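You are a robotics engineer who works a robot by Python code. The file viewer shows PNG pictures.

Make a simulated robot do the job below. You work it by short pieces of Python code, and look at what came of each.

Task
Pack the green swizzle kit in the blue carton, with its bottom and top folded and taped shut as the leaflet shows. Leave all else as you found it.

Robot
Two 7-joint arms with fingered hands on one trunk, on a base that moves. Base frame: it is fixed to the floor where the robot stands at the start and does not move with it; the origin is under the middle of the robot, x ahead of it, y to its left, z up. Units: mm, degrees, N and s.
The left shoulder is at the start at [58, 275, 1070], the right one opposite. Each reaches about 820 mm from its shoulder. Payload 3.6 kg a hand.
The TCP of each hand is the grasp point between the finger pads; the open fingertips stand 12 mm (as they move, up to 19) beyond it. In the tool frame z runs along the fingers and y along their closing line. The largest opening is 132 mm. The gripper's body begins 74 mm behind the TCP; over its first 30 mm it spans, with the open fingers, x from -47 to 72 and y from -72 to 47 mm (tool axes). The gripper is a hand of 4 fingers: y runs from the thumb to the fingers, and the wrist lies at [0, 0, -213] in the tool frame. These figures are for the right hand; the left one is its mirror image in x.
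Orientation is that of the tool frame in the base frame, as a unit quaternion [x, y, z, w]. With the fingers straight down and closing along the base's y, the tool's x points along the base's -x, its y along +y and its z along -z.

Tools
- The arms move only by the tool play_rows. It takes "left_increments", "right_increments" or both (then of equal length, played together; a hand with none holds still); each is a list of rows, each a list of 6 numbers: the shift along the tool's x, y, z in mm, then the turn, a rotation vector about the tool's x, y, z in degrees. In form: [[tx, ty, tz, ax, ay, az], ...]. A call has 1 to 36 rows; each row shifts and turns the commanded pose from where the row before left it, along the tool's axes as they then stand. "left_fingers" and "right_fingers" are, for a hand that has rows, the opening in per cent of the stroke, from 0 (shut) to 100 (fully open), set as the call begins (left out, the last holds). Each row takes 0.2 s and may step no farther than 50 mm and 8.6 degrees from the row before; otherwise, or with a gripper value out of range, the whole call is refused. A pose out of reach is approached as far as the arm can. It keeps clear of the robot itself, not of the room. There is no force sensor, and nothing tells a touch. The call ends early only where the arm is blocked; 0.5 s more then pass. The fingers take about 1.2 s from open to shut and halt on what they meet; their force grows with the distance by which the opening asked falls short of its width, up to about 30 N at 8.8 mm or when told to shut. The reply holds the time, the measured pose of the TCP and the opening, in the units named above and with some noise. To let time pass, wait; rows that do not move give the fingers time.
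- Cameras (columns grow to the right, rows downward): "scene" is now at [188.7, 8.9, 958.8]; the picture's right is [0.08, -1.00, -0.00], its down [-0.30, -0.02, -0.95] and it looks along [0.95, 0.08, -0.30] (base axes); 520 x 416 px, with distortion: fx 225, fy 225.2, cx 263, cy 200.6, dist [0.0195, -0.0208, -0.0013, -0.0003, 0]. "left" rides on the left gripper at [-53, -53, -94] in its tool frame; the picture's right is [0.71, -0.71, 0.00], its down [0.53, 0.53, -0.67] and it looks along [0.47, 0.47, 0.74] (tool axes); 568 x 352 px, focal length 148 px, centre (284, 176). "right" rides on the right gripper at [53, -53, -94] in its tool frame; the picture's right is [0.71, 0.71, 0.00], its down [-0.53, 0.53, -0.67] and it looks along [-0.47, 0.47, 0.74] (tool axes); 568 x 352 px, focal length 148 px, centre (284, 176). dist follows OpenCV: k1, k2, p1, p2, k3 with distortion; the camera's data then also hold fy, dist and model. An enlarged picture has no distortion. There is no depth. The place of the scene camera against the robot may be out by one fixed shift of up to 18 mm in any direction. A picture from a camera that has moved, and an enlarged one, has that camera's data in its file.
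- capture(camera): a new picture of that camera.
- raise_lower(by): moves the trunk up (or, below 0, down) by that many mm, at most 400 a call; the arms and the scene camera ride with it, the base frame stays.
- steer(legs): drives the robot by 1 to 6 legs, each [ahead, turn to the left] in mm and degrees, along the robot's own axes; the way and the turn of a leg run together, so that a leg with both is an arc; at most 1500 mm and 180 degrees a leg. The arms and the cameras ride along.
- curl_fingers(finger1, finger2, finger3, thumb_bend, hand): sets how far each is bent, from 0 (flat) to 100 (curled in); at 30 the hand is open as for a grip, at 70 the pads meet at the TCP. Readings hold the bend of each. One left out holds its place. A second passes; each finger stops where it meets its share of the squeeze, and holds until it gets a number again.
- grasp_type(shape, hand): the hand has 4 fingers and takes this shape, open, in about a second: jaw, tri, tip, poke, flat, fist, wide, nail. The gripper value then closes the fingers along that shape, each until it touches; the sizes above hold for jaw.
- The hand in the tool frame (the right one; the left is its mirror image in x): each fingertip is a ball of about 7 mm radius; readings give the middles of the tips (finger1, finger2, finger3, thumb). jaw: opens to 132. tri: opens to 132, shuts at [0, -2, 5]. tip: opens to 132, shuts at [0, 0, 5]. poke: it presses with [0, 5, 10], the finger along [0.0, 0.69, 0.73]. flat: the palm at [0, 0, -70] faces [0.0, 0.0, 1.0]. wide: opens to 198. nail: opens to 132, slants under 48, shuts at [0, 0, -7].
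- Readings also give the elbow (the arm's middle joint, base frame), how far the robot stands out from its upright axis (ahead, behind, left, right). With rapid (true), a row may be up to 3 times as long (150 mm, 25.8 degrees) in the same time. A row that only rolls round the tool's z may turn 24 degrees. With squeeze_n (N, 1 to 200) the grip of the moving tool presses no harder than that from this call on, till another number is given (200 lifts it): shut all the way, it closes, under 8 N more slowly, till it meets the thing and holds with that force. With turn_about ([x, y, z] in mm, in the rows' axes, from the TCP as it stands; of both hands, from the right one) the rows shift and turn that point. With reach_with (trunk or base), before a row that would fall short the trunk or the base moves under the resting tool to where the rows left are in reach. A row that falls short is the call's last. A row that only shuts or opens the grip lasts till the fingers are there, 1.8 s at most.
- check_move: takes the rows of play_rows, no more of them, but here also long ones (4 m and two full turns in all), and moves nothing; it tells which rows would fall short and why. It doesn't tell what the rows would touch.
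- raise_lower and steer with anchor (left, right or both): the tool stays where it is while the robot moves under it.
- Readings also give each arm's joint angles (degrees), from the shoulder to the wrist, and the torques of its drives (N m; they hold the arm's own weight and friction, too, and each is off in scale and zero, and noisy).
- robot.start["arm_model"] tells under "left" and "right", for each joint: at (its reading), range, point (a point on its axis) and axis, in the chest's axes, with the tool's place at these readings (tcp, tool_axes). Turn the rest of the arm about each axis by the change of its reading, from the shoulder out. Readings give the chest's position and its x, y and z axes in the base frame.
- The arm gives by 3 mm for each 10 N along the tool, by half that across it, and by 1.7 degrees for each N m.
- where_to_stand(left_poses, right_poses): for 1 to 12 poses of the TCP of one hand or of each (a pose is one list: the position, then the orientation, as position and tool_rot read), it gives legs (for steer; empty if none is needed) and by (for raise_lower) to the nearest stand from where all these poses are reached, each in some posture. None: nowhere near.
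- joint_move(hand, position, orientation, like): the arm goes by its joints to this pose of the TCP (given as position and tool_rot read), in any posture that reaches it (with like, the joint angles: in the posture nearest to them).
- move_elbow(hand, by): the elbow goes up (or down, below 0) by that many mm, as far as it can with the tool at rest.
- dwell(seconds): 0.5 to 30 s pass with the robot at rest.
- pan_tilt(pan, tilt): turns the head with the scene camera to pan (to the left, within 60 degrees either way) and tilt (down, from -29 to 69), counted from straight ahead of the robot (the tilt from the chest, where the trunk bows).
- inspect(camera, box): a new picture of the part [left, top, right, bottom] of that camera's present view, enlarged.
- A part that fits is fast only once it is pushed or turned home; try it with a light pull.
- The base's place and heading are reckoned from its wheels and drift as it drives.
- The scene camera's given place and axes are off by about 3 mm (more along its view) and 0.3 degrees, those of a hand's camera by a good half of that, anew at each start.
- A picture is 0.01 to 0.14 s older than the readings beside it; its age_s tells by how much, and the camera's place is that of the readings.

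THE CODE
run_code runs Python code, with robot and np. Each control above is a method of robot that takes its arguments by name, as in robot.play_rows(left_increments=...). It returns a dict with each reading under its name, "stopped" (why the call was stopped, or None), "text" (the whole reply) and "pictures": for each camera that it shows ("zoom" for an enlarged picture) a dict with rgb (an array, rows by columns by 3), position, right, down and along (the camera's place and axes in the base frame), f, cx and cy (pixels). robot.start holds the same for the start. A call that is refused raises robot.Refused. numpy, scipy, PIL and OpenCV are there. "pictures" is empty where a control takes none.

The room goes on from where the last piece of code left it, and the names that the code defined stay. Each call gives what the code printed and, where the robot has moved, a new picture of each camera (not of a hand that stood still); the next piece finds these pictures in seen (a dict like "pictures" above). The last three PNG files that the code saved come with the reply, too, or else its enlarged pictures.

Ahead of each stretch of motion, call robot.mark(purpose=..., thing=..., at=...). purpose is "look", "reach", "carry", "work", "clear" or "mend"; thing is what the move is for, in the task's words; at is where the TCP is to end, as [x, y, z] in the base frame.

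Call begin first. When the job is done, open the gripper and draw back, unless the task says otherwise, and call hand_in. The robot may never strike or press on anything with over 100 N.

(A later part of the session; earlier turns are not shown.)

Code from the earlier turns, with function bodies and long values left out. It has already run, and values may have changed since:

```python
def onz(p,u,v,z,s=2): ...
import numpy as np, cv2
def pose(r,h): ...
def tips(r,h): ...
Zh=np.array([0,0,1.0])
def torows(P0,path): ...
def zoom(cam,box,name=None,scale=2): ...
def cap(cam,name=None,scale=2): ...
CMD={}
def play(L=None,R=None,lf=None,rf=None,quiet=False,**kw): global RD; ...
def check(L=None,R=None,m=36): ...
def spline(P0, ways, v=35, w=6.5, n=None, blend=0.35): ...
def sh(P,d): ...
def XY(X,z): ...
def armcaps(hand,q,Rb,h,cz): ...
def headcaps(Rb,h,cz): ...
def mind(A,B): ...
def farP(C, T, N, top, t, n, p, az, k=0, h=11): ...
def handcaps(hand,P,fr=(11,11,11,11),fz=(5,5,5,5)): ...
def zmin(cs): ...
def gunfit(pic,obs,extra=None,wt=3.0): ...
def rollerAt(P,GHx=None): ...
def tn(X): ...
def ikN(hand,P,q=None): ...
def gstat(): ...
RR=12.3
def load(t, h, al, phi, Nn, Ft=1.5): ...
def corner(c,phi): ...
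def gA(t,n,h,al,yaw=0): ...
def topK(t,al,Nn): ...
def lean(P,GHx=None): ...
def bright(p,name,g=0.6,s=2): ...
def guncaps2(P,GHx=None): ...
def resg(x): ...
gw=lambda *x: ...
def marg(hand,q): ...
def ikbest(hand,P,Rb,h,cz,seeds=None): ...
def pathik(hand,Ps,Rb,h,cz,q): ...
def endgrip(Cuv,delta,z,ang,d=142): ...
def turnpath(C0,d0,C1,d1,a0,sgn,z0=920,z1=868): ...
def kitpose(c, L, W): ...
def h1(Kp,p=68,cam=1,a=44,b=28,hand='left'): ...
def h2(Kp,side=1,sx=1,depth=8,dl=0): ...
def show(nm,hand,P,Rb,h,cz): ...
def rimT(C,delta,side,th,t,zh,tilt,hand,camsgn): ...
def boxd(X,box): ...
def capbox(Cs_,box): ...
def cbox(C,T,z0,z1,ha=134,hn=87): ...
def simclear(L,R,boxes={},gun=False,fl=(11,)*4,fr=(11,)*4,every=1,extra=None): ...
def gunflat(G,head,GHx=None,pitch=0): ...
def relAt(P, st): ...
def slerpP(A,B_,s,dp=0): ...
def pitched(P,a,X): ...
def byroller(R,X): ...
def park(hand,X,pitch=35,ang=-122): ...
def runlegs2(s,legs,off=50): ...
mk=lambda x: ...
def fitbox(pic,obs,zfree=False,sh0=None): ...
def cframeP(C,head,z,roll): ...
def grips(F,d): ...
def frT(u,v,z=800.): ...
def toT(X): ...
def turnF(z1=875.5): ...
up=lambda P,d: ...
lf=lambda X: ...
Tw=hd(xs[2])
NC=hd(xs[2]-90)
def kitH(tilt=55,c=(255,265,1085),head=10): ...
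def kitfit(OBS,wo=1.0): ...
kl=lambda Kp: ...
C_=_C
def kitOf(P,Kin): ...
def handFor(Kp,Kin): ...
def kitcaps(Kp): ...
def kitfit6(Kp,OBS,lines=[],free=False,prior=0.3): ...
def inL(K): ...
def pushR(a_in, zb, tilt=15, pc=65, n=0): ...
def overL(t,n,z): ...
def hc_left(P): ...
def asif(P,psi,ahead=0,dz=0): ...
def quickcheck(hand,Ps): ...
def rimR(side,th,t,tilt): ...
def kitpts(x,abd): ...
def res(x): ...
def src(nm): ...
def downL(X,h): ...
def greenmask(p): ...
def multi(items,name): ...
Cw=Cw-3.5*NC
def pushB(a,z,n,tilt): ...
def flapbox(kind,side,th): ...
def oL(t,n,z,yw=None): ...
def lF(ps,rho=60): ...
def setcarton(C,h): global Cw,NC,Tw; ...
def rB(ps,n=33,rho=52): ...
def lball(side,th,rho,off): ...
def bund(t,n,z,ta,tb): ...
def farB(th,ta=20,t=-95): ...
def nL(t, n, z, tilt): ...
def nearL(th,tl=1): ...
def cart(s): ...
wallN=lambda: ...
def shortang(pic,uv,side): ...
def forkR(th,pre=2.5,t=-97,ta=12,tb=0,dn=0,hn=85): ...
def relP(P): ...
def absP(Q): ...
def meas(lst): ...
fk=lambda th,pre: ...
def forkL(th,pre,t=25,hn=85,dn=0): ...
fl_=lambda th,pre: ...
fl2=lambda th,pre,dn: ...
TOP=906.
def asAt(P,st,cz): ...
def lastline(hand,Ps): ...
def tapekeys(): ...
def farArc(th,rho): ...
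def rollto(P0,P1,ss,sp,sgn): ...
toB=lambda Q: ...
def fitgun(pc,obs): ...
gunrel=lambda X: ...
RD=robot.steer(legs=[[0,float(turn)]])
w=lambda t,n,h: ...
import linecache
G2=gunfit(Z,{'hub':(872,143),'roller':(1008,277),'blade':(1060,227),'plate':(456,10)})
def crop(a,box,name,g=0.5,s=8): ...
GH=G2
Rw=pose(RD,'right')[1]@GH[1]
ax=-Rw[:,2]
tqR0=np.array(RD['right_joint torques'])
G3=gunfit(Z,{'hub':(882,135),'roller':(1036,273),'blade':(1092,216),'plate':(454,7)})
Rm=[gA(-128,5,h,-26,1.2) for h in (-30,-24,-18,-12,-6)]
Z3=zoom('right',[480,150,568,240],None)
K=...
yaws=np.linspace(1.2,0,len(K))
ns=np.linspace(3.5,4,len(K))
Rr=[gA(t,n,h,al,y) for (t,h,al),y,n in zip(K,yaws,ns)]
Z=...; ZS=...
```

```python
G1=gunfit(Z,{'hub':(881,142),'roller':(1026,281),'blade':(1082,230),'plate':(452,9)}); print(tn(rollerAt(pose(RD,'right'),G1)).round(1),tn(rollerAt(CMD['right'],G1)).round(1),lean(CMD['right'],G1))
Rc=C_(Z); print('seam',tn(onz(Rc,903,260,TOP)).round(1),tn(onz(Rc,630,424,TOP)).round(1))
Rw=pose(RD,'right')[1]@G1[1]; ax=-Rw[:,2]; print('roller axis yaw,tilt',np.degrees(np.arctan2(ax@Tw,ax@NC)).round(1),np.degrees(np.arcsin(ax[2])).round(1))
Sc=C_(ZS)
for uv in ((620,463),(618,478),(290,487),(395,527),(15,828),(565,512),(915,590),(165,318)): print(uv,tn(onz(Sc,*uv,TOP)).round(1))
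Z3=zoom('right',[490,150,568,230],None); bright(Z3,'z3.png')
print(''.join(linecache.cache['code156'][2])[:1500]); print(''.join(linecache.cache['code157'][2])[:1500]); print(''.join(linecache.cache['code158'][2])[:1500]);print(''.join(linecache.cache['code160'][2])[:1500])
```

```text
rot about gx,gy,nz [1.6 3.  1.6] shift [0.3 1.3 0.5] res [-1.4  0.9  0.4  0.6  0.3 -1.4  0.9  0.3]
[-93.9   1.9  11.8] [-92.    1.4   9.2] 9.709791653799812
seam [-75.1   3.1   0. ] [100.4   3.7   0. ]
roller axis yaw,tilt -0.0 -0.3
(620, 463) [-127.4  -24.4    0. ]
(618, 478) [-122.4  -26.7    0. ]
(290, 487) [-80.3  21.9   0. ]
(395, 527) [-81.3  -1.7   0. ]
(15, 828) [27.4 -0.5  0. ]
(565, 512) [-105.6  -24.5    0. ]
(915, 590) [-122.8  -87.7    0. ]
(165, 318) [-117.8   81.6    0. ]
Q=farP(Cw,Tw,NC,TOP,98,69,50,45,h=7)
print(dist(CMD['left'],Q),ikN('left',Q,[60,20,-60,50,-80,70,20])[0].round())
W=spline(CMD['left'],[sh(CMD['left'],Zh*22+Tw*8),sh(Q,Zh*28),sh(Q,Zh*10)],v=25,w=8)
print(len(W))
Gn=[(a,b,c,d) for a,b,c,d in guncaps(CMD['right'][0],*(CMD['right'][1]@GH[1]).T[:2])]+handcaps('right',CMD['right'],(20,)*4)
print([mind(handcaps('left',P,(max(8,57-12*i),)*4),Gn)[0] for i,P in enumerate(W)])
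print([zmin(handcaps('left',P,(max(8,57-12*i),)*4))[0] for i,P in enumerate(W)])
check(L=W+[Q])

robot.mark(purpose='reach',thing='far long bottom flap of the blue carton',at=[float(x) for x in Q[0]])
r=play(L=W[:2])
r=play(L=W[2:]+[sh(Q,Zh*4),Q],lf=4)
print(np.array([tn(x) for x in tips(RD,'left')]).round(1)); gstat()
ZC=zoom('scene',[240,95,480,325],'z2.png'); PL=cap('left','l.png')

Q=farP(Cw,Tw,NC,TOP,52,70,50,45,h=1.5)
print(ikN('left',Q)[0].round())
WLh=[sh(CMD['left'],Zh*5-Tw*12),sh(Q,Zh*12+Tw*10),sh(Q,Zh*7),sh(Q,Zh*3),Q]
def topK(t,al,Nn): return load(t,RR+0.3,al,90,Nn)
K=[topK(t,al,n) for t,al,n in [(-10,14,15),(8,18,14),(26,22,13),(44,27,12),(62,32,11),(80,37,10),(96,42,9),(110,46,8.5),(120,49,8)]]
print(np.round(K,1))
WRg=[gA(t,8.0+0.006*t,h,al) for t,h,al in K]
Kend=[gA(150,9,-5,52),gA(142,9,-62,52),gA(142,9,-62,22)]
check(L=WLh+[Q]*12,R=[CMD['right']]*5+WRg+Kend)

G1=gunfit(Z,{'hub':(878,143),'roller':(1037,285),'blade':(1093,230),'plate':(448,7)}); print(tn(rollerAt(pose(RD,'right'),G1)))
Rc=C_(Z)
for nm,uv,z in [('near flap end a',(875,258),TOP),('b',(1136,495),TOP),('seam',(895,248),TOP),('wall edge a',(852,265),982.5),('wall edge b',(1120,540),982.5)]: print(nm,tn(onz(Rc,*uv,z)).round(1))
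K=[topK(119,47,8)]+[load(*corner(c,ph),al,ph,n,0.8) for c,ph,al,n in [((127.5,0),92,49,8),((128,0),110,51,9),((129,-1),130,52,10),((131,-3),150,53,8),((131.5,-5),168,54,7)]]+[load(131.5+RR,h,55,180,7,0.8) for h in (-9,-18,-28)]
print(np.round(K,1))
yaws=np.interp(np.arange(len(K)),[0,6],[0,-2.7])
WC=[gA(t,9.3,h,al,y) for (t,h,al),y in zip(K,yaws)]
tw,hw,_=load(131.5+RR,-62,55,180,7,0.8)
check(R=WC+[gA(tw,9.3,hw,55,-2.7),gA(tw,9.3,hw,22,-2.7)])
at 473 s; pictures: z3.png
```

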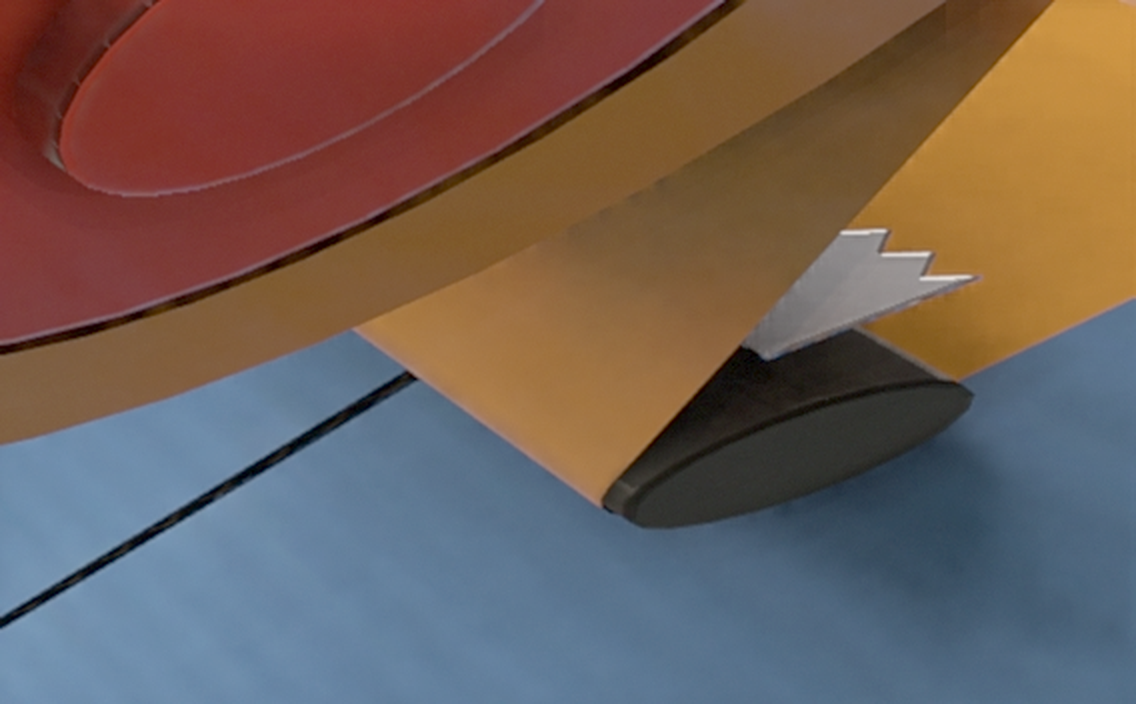

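```python
GH=G1
src('simclear'); src('spline'); src('sh')
t0,n0,h0=tn(rollerAt(CMD['right']))
W1=[gA(t0+(-25-t0)*s,n0+2.2*s,h0-0.5,9.7+2.3*s) for s in np.linspace(0,1,6)[1:]]
Q=farP(Cw,Tw,NC,TOP,52,70,50,45,h=1.5)
print(tn(Q[0]),tn(CMD['left'][0]),np.array([tn(x) for x in tips(RD,'left')]).round(1))
WL=spline(CMD['left'],[sh(CMD['left'],Zh*20+Tw*6),sh(Q,Zh*30+Tw*12),sh(Q,Zh*11)],v=25,w=8)+[sh(Q,Zh*5),Q]
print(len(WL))
Gn=guncaps2(W1[-1]) if False else None
src('guncaps2'); src('handcaps'); src('mind')
```

```text
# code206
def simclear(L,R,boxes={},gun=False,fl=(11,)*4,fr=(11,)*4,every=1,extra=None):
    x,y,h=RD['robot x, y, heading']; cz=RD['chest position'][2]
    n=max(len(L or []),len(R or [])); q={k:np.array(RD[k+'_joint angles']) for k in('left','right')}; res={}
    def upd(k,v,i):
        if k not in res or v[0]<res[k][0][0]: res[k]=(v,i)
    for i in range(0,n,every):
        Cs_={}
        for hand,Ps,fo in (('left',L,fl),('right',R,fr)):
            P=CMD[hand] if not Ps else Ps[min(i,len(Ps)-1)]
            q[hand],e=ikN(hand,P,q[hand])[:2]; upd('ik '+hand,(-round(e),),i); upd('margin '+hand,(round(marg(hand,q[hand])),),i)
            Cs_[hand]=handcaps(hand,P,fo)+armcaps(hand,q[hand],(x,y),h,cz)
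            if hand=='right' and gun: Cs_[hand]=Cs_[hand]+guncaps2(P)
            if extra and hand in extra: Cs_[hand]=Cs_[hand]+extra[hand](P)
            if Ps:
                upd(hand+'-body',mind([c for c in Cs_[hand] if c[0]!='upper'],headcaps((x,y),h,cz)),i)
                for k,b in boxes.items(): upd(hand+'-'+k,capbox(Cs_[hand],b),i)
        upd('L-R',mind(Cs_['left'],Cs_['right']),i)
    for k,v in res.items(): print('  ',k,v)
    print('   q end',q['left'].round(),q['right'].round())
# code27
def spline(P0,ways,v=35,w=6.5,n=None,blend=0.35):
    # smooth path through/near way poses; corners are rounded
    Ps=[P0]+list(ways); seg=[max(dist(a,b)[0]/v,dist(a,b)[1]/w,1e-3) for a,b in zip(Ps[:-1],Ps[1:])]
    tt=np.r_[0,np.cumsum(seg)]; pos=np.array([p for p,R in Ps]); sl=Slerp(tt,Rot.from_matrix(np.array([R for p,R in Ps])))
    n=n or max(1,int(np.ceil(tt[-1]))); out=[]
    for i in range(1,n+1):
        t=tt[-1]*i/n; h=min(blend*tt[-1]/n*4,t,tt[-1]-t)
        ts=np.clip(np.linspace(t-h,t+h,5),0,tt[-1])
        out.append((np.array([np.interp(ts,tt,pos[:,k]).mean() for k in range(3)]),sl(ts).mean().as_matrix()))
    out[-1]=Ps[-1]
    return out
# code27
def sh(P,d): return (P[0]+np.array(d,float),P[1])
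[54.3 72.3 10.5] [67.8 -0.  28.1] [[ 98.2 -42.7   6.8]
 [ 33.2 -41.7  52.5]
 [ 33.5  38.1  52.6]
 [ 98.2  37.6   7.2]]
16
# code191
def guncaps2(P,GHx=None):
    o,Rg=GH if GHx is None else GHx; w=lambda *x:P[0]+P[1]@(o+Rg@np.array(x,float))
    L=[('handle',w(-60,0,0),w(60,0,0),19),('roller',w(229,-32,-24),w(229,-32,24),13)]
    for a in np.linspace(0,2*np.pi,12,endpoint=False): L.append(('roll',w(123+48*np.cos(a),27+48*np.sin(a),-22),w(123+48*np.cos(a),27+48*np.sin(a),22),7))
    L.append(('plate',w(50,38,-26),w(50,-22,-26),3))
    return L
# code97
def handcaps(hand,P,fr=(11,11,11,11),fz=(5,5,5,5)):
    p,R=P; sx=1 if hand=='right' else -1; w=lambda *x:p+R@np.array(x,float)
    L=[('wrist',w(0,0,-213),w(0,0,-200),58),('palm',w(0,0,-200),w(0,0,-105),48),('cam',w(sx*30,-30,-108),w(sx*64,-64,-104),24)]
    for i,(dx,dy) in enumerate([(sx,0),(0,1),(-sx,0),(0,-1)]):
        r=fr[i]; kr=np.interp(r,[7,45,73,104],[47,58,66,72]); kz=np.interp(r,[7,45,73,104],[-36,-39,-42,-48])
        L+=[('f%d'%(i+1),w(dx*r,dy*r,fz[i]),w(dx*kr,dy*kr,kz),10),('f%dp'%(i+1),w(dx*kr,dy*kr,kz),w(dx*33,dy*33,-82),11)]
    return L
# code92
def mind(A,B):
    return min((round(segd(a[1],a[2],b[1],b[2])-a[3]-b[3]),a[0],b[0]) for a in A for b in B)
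at 473 s; pictures: none, as the robot has not moved
```

```python
LA=[CMD['left']]*4+WL[:2]; RA=W1+[W1[-1]]
simclear(LA,RA,{},gun=True,fl=(57,)*4,fr=(21,)*4)
Gn=guncaps2(W1[-1])+handcaps('right',W1[-1],(21,)*4)
print([mind(handcaps('left',P,(max(8,57-10*max(0,i-1)),)*4),Gn)[0] for i,P in enumerate(WL)])
print([round(zmin(handcaps('left',P,(max(8,57-10*max(0,i-1)),)*4))[0]-TOP) for i,P in enumerate(WL)])
K2=[topK(t,al,n) for t,al,n in [(-10,14,15),(8,17,14),(26,21,13),(44,25,12.5),(62,30,12),(80,35,11),(96,40,10),(108,44,9.5)]]
W2=[gA(t,4.5+0.008*t,h,al) for t,h,al in K2]
print(np.round(K2,1))
simclear([Q],W2,{},gun=True,fl=(9,)*4,fr=(21,)*4)
check(LA+WL[2:]+[Q]*len(W2),RA+[RA[-1]]*len(WL[2:])+W2)
```

```text
ik left ((0,), 0)
   margin left ((17,), 0)
   left-body ((134, 'fore', 'head'), 0)
   ik right ((0,), 0)
   margin right ((24,), 4)
   right-body ((208, 'wrist', 'chest'), 4)
   L-R ((47, 'f3', 'roll'), 5)
   q end [  45.   14.  -54.   90. -141.   64.  140.] [ 38.  57. -58. 120. -27. -28. -56.]
[52, 47, 50, 52, 53, 54, 55, 55, 56, 58, 60, 62, 63, 61, 60, 59]
[4, 6, 9, 12, 16, 21, 26, 25, 24, 23, 23, 21, 16, 3, -3, -8]
[[ -5.6   8.9  14. ]
 [ 13.6   8.7  17. ]
 [ 33.    8.3  21. ]
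 [ 52.3   7.5  25. ]
 [ 71.6   6.3  30. ]
 [ 90.1   5.3  35. ]
 [106.1   4.4  40. ]
 [118.1   3.5  44. ]]
   ik left ((0,), 0)
   margin left ((33,), 0)
   left-body ((179, 'fore', 'chest'), 0)
   ik right ((0,), 0)
   margin right ((16,), 3)
   right-body ((-27, 'wrist', 'head'), 7)
   L-R ((10, 'f2', 'roller'), 4)
   q end [ 67.  10. -75.  37. -63.  56.   4.] [  37.   18.  -80.  121.  -42.  -67. -103.]
every row is in reach (28 rows)
at 473 s; pictures: scene
```

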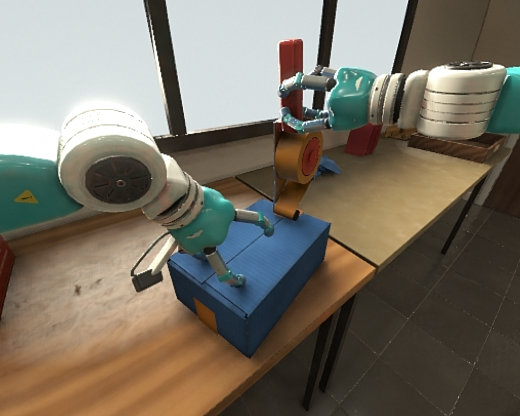

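```python
src('headcaps'); src('check')
print('robot in carton frame',tn(XY(RD['robot x, y, heading'][:2],RD['chest position'][2])).round(), RD['chest position'],RD['robot x, y, heading'])
W3=[gA(t,6,h,al,y) for t,h,al,y in [(126,3.5,48,0),(133,7.5,52,0.5),(140,6,55,1),(146,0,55,1.2),(147,-7,56,1.2),(140,-7,56,1.2),(150,-10,56,1.2),(150,-27,56,1.2),(140,-27,56,1.2),(150,-30,56,1.2),(150,-40,56,1.2),(140,-40,56,1.2),(152,-42,50,1.2),(155,-44,42,1.2),(156,-45,34,1.2),(146,-45,32,1.2)]]
x,y,h=RD['robot x, y, heading']; cz=RD['chest position'][2]; q=np.array(RD['right_joint angles'])
for P in W1+W2+W3:
    q,e=ikN('right',P,q)[:2]
    print(tn(rollerAt(P)).round(),round(lean(P)),q.round(),round(e),round(marg('right',q)),mind([c for c in handcaps('right',P,(21,)*4)+armcaps('right',q,(x,y),h,cz)+guncaps2(P) if c[0]!='upper'],headcaps((x,y),h,cz)))
check(None,W1+W2+W3)
```

```text
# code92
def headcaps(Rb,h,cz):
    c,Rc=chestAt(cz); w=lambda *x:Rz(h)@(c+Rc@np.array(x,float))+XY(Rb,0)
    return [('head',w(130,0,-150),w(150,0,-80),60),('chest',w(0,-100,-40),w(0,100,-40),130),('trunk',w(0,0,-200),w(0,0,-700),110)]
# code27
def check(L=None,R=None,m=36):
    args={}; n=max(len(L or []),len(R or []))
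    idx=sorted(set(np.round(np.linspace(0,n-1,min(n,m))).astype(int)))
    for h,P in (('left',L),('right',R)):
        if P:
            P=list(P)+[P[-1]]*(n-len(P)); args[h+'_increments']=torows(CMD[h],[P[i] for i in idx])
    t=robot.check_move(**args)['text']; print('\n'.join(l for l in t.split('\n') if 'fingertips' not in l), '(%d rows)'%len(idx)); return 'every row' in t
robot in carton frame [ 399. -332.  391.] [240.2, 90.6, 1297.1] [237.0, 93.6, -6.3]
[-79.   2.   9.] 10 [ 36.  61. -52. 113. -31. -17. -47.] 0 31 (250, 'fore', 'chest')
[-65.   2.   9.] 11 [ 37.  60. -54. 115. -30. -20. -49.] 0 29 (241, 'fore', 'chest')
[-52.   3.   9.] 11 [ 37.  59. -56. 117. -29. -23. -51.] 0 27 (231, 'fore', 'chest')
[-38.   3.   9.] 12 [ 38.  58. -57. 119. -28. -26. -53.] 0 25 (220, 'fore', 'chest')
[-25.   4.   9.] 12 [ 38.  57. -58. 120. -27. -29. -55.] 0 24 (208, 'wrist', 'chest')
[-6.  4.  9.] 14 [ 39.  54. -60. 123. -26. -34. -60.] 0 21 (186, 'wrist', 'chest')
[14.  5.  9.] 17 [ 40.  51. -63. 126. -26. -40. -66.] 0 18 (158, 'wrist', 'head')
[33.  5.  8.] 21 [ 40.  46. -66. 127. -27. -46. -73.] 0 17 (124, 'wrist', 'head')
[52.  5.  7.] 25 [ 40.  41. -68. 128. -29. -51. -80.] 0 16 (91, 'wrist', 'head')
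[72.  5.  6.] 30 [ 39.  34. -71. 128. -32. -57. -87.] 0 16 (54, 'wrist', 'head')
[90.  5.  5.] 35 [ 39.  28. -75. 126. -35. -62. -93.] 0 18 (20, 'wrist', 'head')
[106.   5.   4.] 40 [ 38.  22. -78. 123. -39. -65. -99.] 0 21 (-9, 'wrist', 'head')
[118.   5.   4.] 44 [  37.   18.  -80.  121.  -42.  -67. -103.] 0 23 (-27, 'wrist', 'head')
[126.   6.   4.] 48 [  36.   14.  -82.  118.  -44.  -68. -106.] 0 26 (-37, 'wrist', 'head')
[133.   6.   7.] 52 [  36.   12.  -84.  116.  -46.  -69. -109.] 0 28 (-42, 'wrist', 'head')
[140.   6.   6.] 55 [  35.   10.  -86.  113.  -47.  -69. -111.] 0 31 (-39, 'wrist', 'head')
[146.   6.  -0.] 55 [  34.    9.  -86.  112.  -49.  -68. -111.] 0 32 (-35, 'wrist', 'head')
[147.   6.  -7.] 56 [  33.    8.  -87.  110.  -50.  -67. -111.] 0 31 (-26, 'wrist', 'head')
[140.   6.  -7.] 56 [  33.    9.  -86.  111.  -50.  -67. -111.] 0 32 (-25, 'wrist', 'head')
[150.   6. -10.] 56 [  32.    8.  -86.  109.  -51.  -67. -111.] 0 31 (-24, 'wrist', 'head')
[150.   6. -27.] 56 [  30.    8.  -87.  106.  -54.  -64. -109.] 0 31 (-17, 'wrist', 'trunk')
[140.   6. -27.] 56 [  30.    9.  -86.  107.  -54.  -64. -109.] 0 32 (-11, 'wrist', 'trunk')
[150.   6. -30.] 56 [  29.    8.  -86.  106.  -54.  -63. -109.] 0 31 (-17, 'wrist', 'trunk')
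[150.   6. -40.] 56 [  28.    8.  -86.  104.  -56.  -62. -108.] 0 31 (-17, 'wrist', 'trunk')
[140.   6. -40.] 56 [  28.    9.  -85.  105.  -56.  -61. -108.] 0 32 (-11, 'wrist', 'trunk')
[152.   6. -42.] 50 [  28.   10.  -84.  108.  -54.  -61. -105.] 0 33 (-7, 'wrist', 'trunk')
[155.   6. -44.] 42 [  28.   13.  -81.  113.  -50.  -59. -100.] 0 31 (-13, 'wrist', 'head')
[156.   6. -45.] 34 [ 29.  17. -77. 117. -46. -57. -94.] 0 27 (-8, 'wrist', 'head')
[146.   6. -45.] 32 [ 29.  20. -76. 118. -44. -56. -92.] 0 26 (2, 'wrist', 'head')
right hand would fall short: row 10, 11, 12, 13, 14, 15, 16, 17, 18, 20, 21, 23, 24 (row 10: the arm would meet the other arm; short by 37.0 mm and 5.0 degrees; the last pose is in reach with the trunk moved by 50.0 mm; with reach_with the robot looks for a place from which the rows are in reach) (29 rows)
at 473 s; pictures: scene
```

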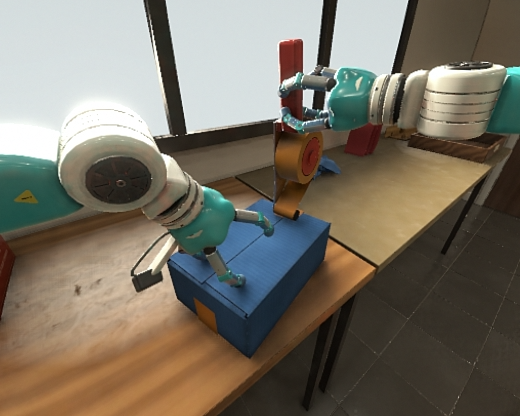

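```python
Ls=[WL[1],WL[6],WL[11],Q]
check(Ls+[Q]*(len(W2)+len(W3)),[W1[-1]]*4+W2+W3)
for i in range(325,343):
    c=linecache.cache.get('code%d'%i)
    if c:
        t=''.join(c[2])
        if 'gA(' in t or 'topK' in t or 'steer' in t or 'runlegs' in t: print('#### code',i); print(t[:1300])
```

```text
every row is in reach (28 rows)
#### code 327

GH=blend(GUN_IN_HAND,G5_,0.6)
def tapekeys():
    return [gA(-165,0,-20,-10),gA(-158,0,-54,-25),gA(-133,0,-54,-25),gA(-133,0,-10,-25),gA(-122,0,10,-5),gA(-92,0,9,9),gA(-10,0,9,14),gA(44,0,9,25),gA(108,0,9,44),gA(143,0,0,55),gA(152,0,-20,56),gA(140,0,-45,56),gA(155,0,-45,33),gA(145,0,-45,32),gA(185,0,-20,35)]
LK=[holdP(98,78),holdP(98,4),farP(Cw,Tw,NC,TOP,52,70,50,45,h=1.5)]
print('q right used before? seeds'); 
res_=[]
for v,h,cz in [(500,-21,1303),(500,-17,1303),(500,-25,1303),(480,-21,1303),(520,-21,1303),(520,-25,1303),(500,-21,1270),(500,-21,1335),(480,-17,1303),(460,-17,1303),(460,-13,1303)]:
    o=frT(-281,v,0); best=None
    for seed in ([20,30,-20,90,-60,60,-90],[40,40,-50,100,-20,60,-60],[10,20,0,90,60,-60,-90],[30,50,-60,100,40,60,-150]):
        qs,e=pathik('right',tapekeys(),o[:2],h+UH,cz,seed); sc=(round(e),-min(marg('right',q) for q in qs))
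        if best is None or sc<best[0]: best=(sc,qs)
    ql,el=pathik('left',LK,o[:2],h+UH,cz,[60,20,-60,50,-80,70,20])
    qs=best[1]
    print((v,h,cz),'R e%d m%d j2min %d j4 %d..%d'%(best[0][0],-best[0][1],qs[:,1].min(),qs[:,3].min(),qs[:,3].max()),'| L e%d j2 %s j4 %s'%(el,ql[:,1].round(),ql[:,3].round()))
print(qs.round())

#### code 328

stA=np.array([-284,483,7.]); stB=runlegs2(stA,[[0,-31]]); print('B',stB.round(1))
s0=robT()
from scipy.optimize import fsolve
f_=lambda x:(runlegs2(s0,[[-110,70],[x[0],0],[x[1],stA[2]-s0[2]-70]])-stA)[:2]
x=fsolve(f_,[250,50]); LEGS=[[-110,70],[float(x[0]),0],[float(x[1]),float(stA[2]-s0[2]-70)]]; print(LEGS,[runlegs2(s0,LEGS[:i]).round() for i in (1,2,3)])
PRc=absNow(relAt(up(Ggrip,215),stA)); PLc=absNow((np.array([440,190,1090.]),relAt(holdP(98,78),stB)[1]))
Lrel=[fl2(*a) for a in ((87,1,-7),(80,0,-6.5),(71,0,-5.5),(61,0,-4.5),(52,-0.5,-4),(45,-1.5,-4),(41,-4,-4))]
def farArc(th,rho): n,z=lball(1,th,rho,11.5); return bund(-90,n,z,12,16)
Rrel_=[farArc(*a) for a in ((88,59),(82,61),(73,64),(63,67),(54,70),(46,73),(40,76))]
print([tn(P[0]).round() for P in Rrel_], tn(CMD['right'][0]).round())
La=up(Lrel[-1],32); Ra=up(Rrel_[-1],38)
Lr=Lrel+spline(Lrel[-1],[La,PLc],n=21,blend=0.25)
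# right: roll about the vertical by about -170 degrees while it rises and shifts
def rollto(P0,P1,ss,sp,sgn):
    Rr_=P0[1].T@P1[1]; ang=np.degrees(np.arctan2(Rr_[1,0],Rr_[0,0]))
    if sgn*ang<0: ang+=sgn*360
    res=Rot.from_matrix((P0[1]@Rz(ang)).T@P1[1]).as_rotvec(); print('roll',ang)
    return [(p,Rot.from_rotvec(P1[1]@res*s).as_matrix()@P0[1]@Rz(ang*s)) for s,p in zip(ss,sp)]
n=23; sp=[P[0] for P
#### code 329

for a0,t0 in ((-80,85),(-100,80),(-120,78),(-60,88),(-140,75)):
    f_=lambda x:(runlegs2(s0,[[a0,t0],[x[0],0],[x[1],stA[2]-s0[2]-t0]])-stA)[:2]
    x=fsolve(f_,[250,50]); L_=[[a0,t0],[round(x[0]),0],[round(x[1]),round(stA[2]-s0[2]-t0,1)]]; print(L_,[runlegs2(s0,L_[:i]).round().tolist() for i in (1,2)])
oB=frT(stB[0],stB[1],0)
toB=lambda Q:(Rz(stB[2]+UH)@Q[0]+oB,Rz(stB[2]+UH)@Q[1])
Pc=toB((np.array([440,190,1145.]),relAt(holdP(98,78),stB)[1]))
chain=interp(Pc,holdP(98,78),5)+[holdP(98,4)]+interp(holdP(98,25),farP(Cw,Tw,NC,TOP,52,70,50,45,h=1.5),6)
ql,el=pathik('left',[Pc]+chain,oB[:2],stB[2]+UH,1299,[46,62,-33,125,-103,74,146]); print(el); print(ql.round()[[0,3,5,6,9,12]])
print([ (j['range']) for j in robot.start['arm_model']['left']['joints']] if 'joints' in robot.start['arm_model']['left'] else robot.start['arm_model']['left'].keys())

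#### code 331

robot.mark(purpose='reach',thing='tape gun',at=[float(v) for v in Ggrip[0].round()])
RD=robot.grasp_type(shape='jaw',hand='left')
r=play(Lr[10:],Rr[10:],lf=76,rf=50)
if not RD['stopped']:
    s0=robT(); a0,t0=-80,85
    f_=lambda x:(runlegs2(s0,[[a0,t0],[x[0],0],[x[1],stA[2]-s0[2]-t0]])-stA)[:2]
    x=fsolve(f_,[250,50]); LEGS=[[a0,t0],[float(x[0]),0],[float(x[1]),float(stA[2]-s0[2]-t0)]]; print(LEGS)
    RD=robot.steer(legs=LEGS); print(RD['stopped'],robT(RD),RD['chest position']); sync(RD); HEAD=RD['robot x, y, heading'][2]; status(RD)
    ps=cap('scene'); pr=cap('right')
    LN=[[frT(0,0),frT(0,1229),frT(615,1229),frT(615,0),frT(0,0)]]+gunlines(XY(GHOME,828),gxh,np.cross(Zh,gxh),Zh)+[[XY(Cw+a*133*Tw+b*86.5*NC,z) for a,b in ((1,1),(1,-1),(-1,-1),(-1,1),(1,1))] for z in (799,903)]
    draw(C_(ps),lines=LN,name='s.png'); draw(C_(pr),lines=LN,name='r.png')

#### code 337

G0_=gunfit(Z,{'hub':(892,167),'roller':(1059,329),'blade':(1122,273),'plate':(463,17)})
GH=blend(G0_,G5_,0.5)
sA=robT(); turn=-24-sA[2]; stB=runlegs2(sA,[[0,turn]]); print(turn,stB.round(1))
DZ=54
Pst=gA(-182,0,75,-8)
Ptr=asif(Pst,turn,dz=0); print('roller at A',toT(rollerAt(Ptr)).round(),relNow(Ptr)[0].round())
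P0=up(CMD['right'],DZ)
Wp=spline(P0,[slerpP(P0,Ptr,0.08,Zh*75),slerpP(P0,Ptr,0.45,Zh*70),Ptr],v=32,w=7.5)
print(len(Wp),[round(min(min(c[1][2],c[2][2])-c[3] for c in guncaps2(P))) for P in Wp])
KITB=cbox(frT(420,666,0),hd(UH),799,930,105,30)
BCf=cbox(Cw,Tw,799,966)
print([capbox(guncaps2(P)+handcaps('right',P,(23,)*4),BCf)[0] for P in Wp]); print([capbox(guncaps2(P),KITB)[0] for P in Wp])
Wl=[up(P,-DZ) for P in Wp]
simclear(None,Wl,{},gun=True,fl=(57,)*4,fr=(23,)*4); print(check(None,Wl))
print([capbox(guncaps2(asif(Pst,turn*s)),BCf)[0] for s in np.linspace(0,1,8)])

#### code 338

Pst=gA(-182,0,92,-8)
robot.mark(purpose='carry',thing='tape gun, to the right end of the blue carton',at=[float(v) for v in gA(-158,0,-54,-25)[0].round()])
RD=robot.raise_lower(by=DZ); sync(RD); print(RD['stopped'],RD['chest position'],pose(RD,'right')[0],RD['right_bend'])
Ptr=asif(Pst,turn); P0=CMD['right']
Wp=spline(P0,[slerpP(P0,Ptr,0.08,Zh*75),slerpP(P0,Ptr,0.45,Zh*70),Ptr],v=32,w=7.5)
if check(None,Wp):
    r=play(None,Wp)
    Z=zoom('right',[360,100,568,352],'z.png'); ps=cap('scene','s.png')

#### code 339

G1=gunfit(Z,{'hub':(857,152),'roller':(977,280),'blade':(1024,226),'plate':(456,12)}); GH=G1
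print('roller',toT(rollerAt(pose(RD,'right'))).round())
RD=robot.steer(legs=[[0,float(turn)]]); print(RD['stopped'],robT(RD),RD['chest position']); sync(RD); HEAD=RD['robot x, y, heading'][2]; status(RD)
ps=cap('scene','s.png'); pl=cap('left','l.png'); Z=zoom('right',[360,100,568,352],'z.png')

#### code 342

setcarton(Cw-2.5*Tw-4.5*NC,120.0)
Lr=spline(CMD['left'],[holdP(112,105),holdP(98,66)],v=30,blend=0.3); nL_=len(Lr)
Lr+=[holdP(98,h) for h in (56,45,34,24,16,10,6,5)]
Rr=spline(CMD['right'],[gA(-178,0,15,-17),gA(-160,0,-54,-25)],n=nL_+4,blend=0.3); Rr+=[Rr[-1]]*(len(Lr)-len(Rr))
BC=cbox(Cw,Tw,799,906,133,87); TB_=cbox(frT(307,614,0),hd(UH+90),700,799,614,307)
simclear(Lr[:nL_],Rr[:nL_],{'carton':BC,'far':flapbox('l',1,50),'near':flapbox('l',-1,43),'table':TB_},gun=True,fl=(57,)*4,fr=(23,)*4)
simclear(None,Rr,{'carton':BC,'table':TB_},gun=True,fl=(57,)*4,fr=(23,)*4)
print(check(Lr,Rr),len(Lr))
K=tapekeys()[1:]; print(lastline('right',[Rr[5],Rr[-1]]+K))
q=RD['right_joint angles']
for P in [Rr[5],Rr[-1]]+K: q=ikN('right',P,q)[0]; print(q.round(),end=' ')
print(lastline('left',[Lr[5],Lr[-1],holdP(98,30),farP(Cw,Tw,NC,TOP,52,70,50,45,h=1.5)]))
at 473 s; pictures: scene
```

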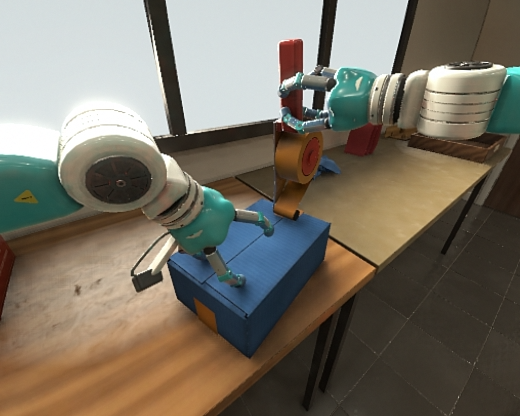

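```python
S=seen['scene']; print('scene cam',tn(np.array(S['position'])).round(), np.array(S['position']).round())
x,y,h=RD['robot x, y, heading']; cz=RD['chest position'][2]
for c in headcaps((x,y),h,cz): print(c[0],tn(c[1]).round(),tn(c[2]).round(),c[3])
q=np.array(RD['right_joint angles'])
for P in (W1+W2+W3):
    q,e=ikN('right',P,q)[:2]
    if any(P is k for k in (W2[5],W2[7],W3[1],W3[2],W3[4],W3[8],W3[11],W3[-1])):
        w=P[0]+P[1]@np.array([0,0,-213.]); A=armcaps('right',q,(x,y),h,cz)
        print('tcp',tn(P[0]).round(),'wrist',tn(w).round(),'d cam',np.linalg.norm(w-np.array(S['position'])).round(),'handcam',tn(P[0]+P[1]@np.array([53,-53,-94.])).round(),[(a[0],tn(a[1]).round().tolist()) for a in A])
print({k:v for k,v in RD.items() if 'stands' in k or 'out' in k or 'chest' in k})
print(RD['text'][:1500])
```

```text
scene cam [ 267. -206.  284.] [ 412.   43. 1190.]
head [ 322. -228.  240.] [ 310. -211.  310.] 60
chest [ 318. -391.  351.] [ 479. -273.  351.] 130
trunk [ 399. -333.  191.] [ 401. -336. -309.] 110
tcp [187.   4. 199.] wrist [ 188. -208.  212.] d cam 107.0 handcam [125. -87. 246.] [('upper', [153.0, -473.0, 396.0]), ('fore', [-45.0, -371.0, 176.0])]
tcp [244.   5. 179.] wrist [ 247. -208.  193.] d cam 93.0 handcam [190. -87. 236.] [('upper', [153.0, -473.0, 396.0]), ('fore', [1.0, -349.0, 152.0])]
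tcp [282.   4. 164.] wrist [ 285. -209.  177.] d cam 108.0 handcam [236. -87. 227.] [('upper', [153.0, -473.0, 396.0]), ('fore', [32.0, -337.0, 141.0])]
tcp [297.   2. 155.] wrist [ 299. -210.  167.] d cam 121.0 handcam [253. -88. 220.] [('upper', [153.0, -474.0, 396.0]), ('fore', [43.0, -336.0, 137.0])]
tcp [306.   2. 139.] wrist [ 308. -211.  151.] d cam 139.0 handcam [264. -89. 205.] [('upper', [153.0, -474.0, 395.0]), ('fore', [55.0, -342.0, 129.0])]
tcp [299.   2. 119.] wrist [ 301. -211.  131.] d cam 156.0 handcam [257. -89. 185.] [('upper', [154.0, -475.0, 395.0]), ('fore', [56.0, -358.0, 121.0])]
tcp [299.   2. 106.] wrist [ 301. -211.  118.] d cam 169.0 handcam [257. -89. 172.] [('upper', [154.0, -476.0, 395.0]), ('fore', [61.0, -367.0, 116.0])]
tcp [232.   3. 153.] wrist [ 228. -209.  167.] d cam 123.0 handcam [166. -87. 197.] [('upper', [154.0, -475.0, 395.0]), ('fore', [7.0, -388.0, 132.0])]
{"right joints allow a turn about the tool's z of": [360.0, -190.0], 'stands out': [578.0, 253.0, 365.0, 601.0], 'chest position': [240.2, 90.6, 1297.1], 'chest axes': [[0.9939, -0.1103, -0.0024], [0.1104, 0.9939, 0.0], [0.0024, -0.0003, 1.0]]}
time: 472.7
left_position: [688.2, -27.3, 939.9]
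left_tool_rot: [0.946, -0.123, 0.184, 0.238]
left_width: 100.2
left_shape: jaw
left_bend: [40.0, 40.0, 40.0, 40.0]
left_fingertips: [[-56.9, 0.3, 5.0], [-0.1, 55.9, 4.9], [56.3, -0.5, 4.8], [0.2, -56.2, 4.9]]
left_joint angles: [52.2, 16.0, -65.5, 88.5, -140.5, 59.8, 159.7]
left_joint torques: [7.94, 3.64, 1.02, 1.36, 0.26, 0.77, 0.0]
left_elbow: [560.4, 358.6, 1122.1]
right_position: [770.9, -161.5, 1133.9]
right_tool_rot: [-0.49, 0.54, -0.13, 0.671]
right_width: 30.2
right_shape: jaw
right_bend: [62.0, 63.0, 62.0, 61.0]
right_fingertips: [[21.3, 0.0, 3.8], [0.5, 18.9, 3.6], [-19.5, 0.3, 3.7], [0.2, -19.4, 4.8]]
right_joint angles: [36.2, 61.6, -51.4, 111.0, -31.0, -13.9, -45.2]
right_joint torques: [8.06, 8.51, 3.78, 1.49, 0.04, 0.17, 0.06]
right_elbow: [367.8, -454.5, 1189.4]
right joints allow a turn about the tool's z of: [360.0, -190.0]
trunk travel left (down, up): [-576.0, 100.0]
robot x, y, heading: [237.0, 93.6, -6.3]
stands out: [578.0, 253.0, 365.0, 601.0]
chest position: [240.2, 90.6, 1297.1]
chest axes: [[0.9939, -0.1103, -0.0024], [0.1104, 0.9939, 0.0], [0.0024, -0.0003, 1.0]]
head pan, tilt: [-15.9, 30.0]
at 473 s; pictures: none, as the robot has not moved
```

```python
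for dz in (15,30,45,60):
    print(dz,end=' '); check(Ls+[Q]*8,[W1[-1]]*4+[up(P,dz) for P in (W2[2],W2[4],W2[5],W2[6],W2[7],W3[0],W3[1],W3[2])])
```

```text
15 every row is in reach (12 rows)
30 every row is in reach (12 rows)
45 every row is in reach (12 rows)
60 every row is in reach (12 rows)
at 473 s; pictures: scene
```

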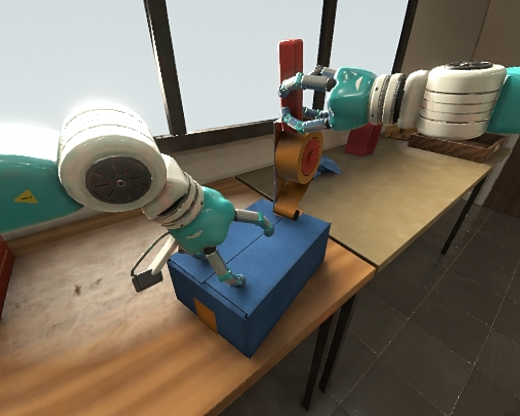

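```python
for dz,dn in ((90,0),(120,0),(60,-40),(90,-40),(30,-40),(0,-40),(0,-80)):
    print(dz,dn,end=' '); check(Ls+[Q]*4,[W1[-1]]*4+[sh(up(P,dz),NC*dn) for P in (W2[2],W2[5],W2[7],W3[1])])
pl=cap('left','l.png')
print(robot.start['text'][:2500])
```

```text
90 0 right hand would fall short: row 7, 8 (row 7: the arm would meet the robot's body; short by 6.0 mm and 1.0 degrees; the last pose is in reach with the trunk moved by -150.0 mm; with reach_with the robot looks for a place from which the rows are in reach) (8 rows)
120 0 right hand would fall short: row 7, 8 (row 7: the arm would meet the robot's body; short by 12.0 mm and 2.0 degrees; the last pose is in reach with the trunk moved by -100.0 mm; with reach_with the robot looks for a place from which the rows are in reach) (8 rows)
60 -40 right hand would fall short: row 7, 8 (row 7: the arm would meet the robot's body; short by 5.0 mm and 1.0 degrees; the last pose is in reach with the trunk moved by -300.0 mm; with reach_with the robot looks for a place from which the rows are in reach) (8 rows)
90 -40 right hand would fall short: row 7, 8 (row 7: the arm would meet the robot's body; short by 21.0 mm and 3.0 degrees; the last pose is in reach with the trunk moved by -250.0 mm; with reach_with the robot looks for a place from which the rows are in reach) (8 rows)
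30 -40 right hand would fall short: row 8 (row 8: the arm would meet the robot's body; short by 32.0 mm and 6.0 degrees; the last pose is in reach with the trunk moved by 50.0 mm; with reach_with the robot looks for a place from which the rows are in reach) (8 rows)
0 -40 every row is in reach (8 rows)
0 -80 right hand would fall short: row 7, 8 (row 7: the arm would meet the robot's body; short by 47.0 mm and 6.0 degrees; another posture of the arm reaches the last pose; with reach_with the robot looks for a place from which the rows are in reach) (8 rows)
time: 0.0
left_position: [402.1, 117.3, 1068.1]
left_tool_rot: [0.0, 1.0, 0.0, -0.001]
left_width: 131.7
left_shape: jaw
left_bend: [30.0, 30.0, 30.0, 30.0]
left_fingertips: [[-72.8, 0.2, 5.3], [0.9, 73.9, 5.2], [72.8, 0.3, 4.6], [-0.3, -72.4, 5.4]]
left_joint angles: [102.9, 45.6, -52.1, 99.1, -69.4, 112.4, -7.5]
left_joint torques: [13.53, 4.81, 4.26, -1.14, 0.0, 0.07, -0.01]
left_elbow: [340.7, 374.3, 1159.8]
right_position: [468.7, -271.6, 998.0]
right_tool_rot: [0.0, 1.0, 0.0, -0.001]
right_width: 131.7
right_shape: jaw
right_bend: [30.0, 30.0, 30.0, 30.0]
right_fingertips: [[72.5, -0.3, 5.7], [-0.3, 71.3, 5.2], [-72.5, 0.1, 5.1], [-0.3, -73.4, 5.0]]
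right_joint angles: [81.4, 60.3, -42.8, 98.2, -83.5, 115.1, 146.8]
right_joint torques: [11.52, 6.82, 4.86, -0.48, -0.01, 0.04, 0.02]
right_elbow: [301.3, -474.7, 1089.1]
trunk travel left (down, up): [-325.0, 351.0]
robot x, y, heading: [1.5, -0.8, 0.3]
stands out: [549.0, 250.0, 442.0, 547.0]
chest position: [17.5, -0.8, 1047.6]
chest axes: [[0.9969, 0.0, -0.0789], [0.0, 1.0, 0.0], [0.0789, 0.0, 0.9969]]
head pan, tilt: [4.6, 17.4]
at 473 s; pictures: scene, l.png
```

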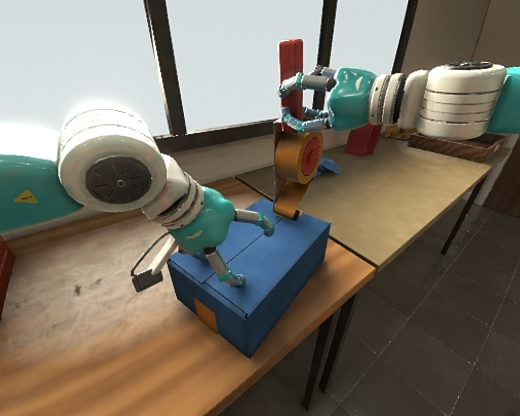

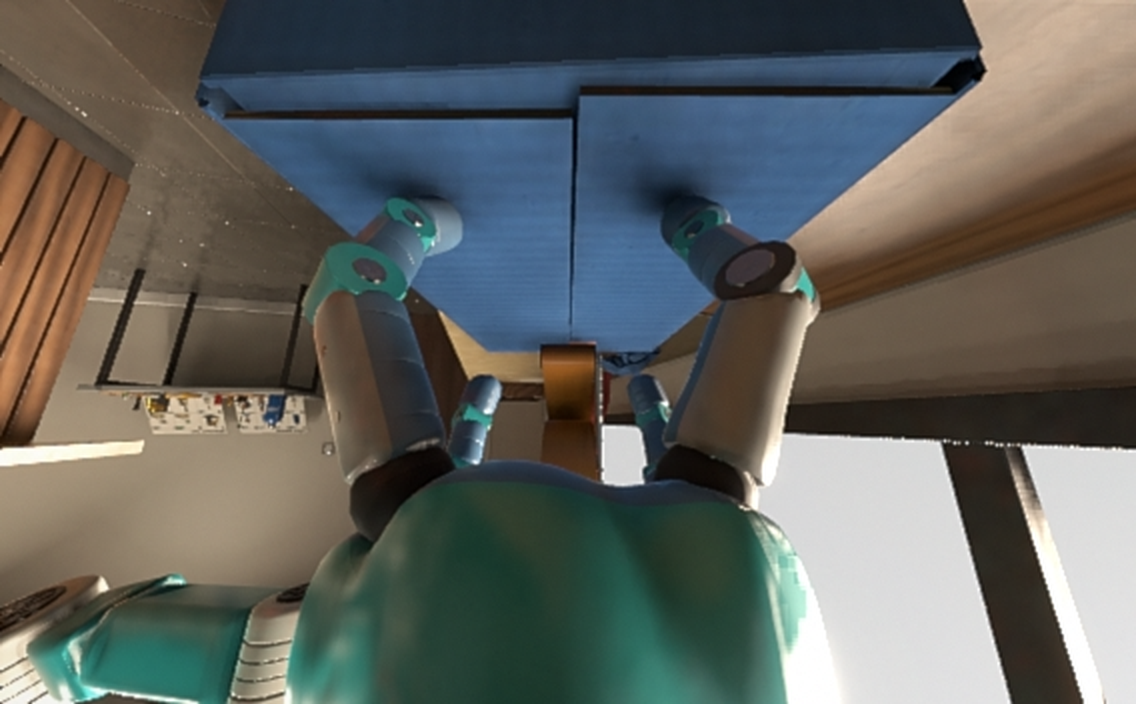

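```python
robot.mark(purpose='work',thing='tape on the top seam of the blue carton',at=[float(v) for v in W1[-1][0].round()])
r=play(LA,RA); gstat()
if not RD['stopped']:
    robot.mark(purpose='reach',thing='far long top flap of the blue carton, to steady it',at=[float(v) for v in Q[0].round()])
    r=play(WL[2:],None,lf=4)
    print(np.array([tn(x) for x in tips(RD,'left')]).round(1)); gstat()
Z=zoom('right',[360,100,568,352],'z.png'); ZS=zoom('scene',[160,170,345,330],'z2.png'); pl=cap('left','l.png')
```

```text
t=474.4 stopped=None
 left p=[693.5 -19.1 952.6] err=[-0.5 -0.   0.5] rot=[-0.1 -0.3  0.1] w=101.0 q=[  53.   20.  -66.   91. -136.   56.  150.]
     tq=[13.71, 1.96, 4.22, 3.12, -0.07, -0.24, 0.05]
 right p=[ 732.8  -93.4 1132.8] err=[0.3 0.8 2.4] rot=[-0.  -0.3 -0.2] w=30.2 q=[ 38.  57. -58. 121. -28. -29. -55.]
     tq=[6.93, 7.18, 2.59, 1.79, 0.23, 0.17, 0.1]
roller meas [-25.1   5.   11.1] cmd [-25.    3.6   8.7] bend [62.0, 63.0, 62.0, 61.0]
t=477.7 stopped=None
 left p=[758.5  -2.9 919.5] err=[-1.3 -0.5  3. ] rot=[-0.2 -0.1  0.1] w=6.0 q=[ 63.  10. -64.  40. -76.  59.   7.]
     tq=[14.83, 2.31, 1.48, 2.69, 0.11, 0.08, 0.07]
[[56.  74.1  4.9]
 [60.2 62.4  8.7]
 [47.4 63.2 16.2]
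 [44.8 74.9 10.9]]
roller meas [-24.6   4.9  11.1] cmd [-25.    3.6   8.7] bend [62.0, 63.0, 62.0, 61.0]
at 478 s; pictures: scene, right, left, z.png, z2.png, l.png
```

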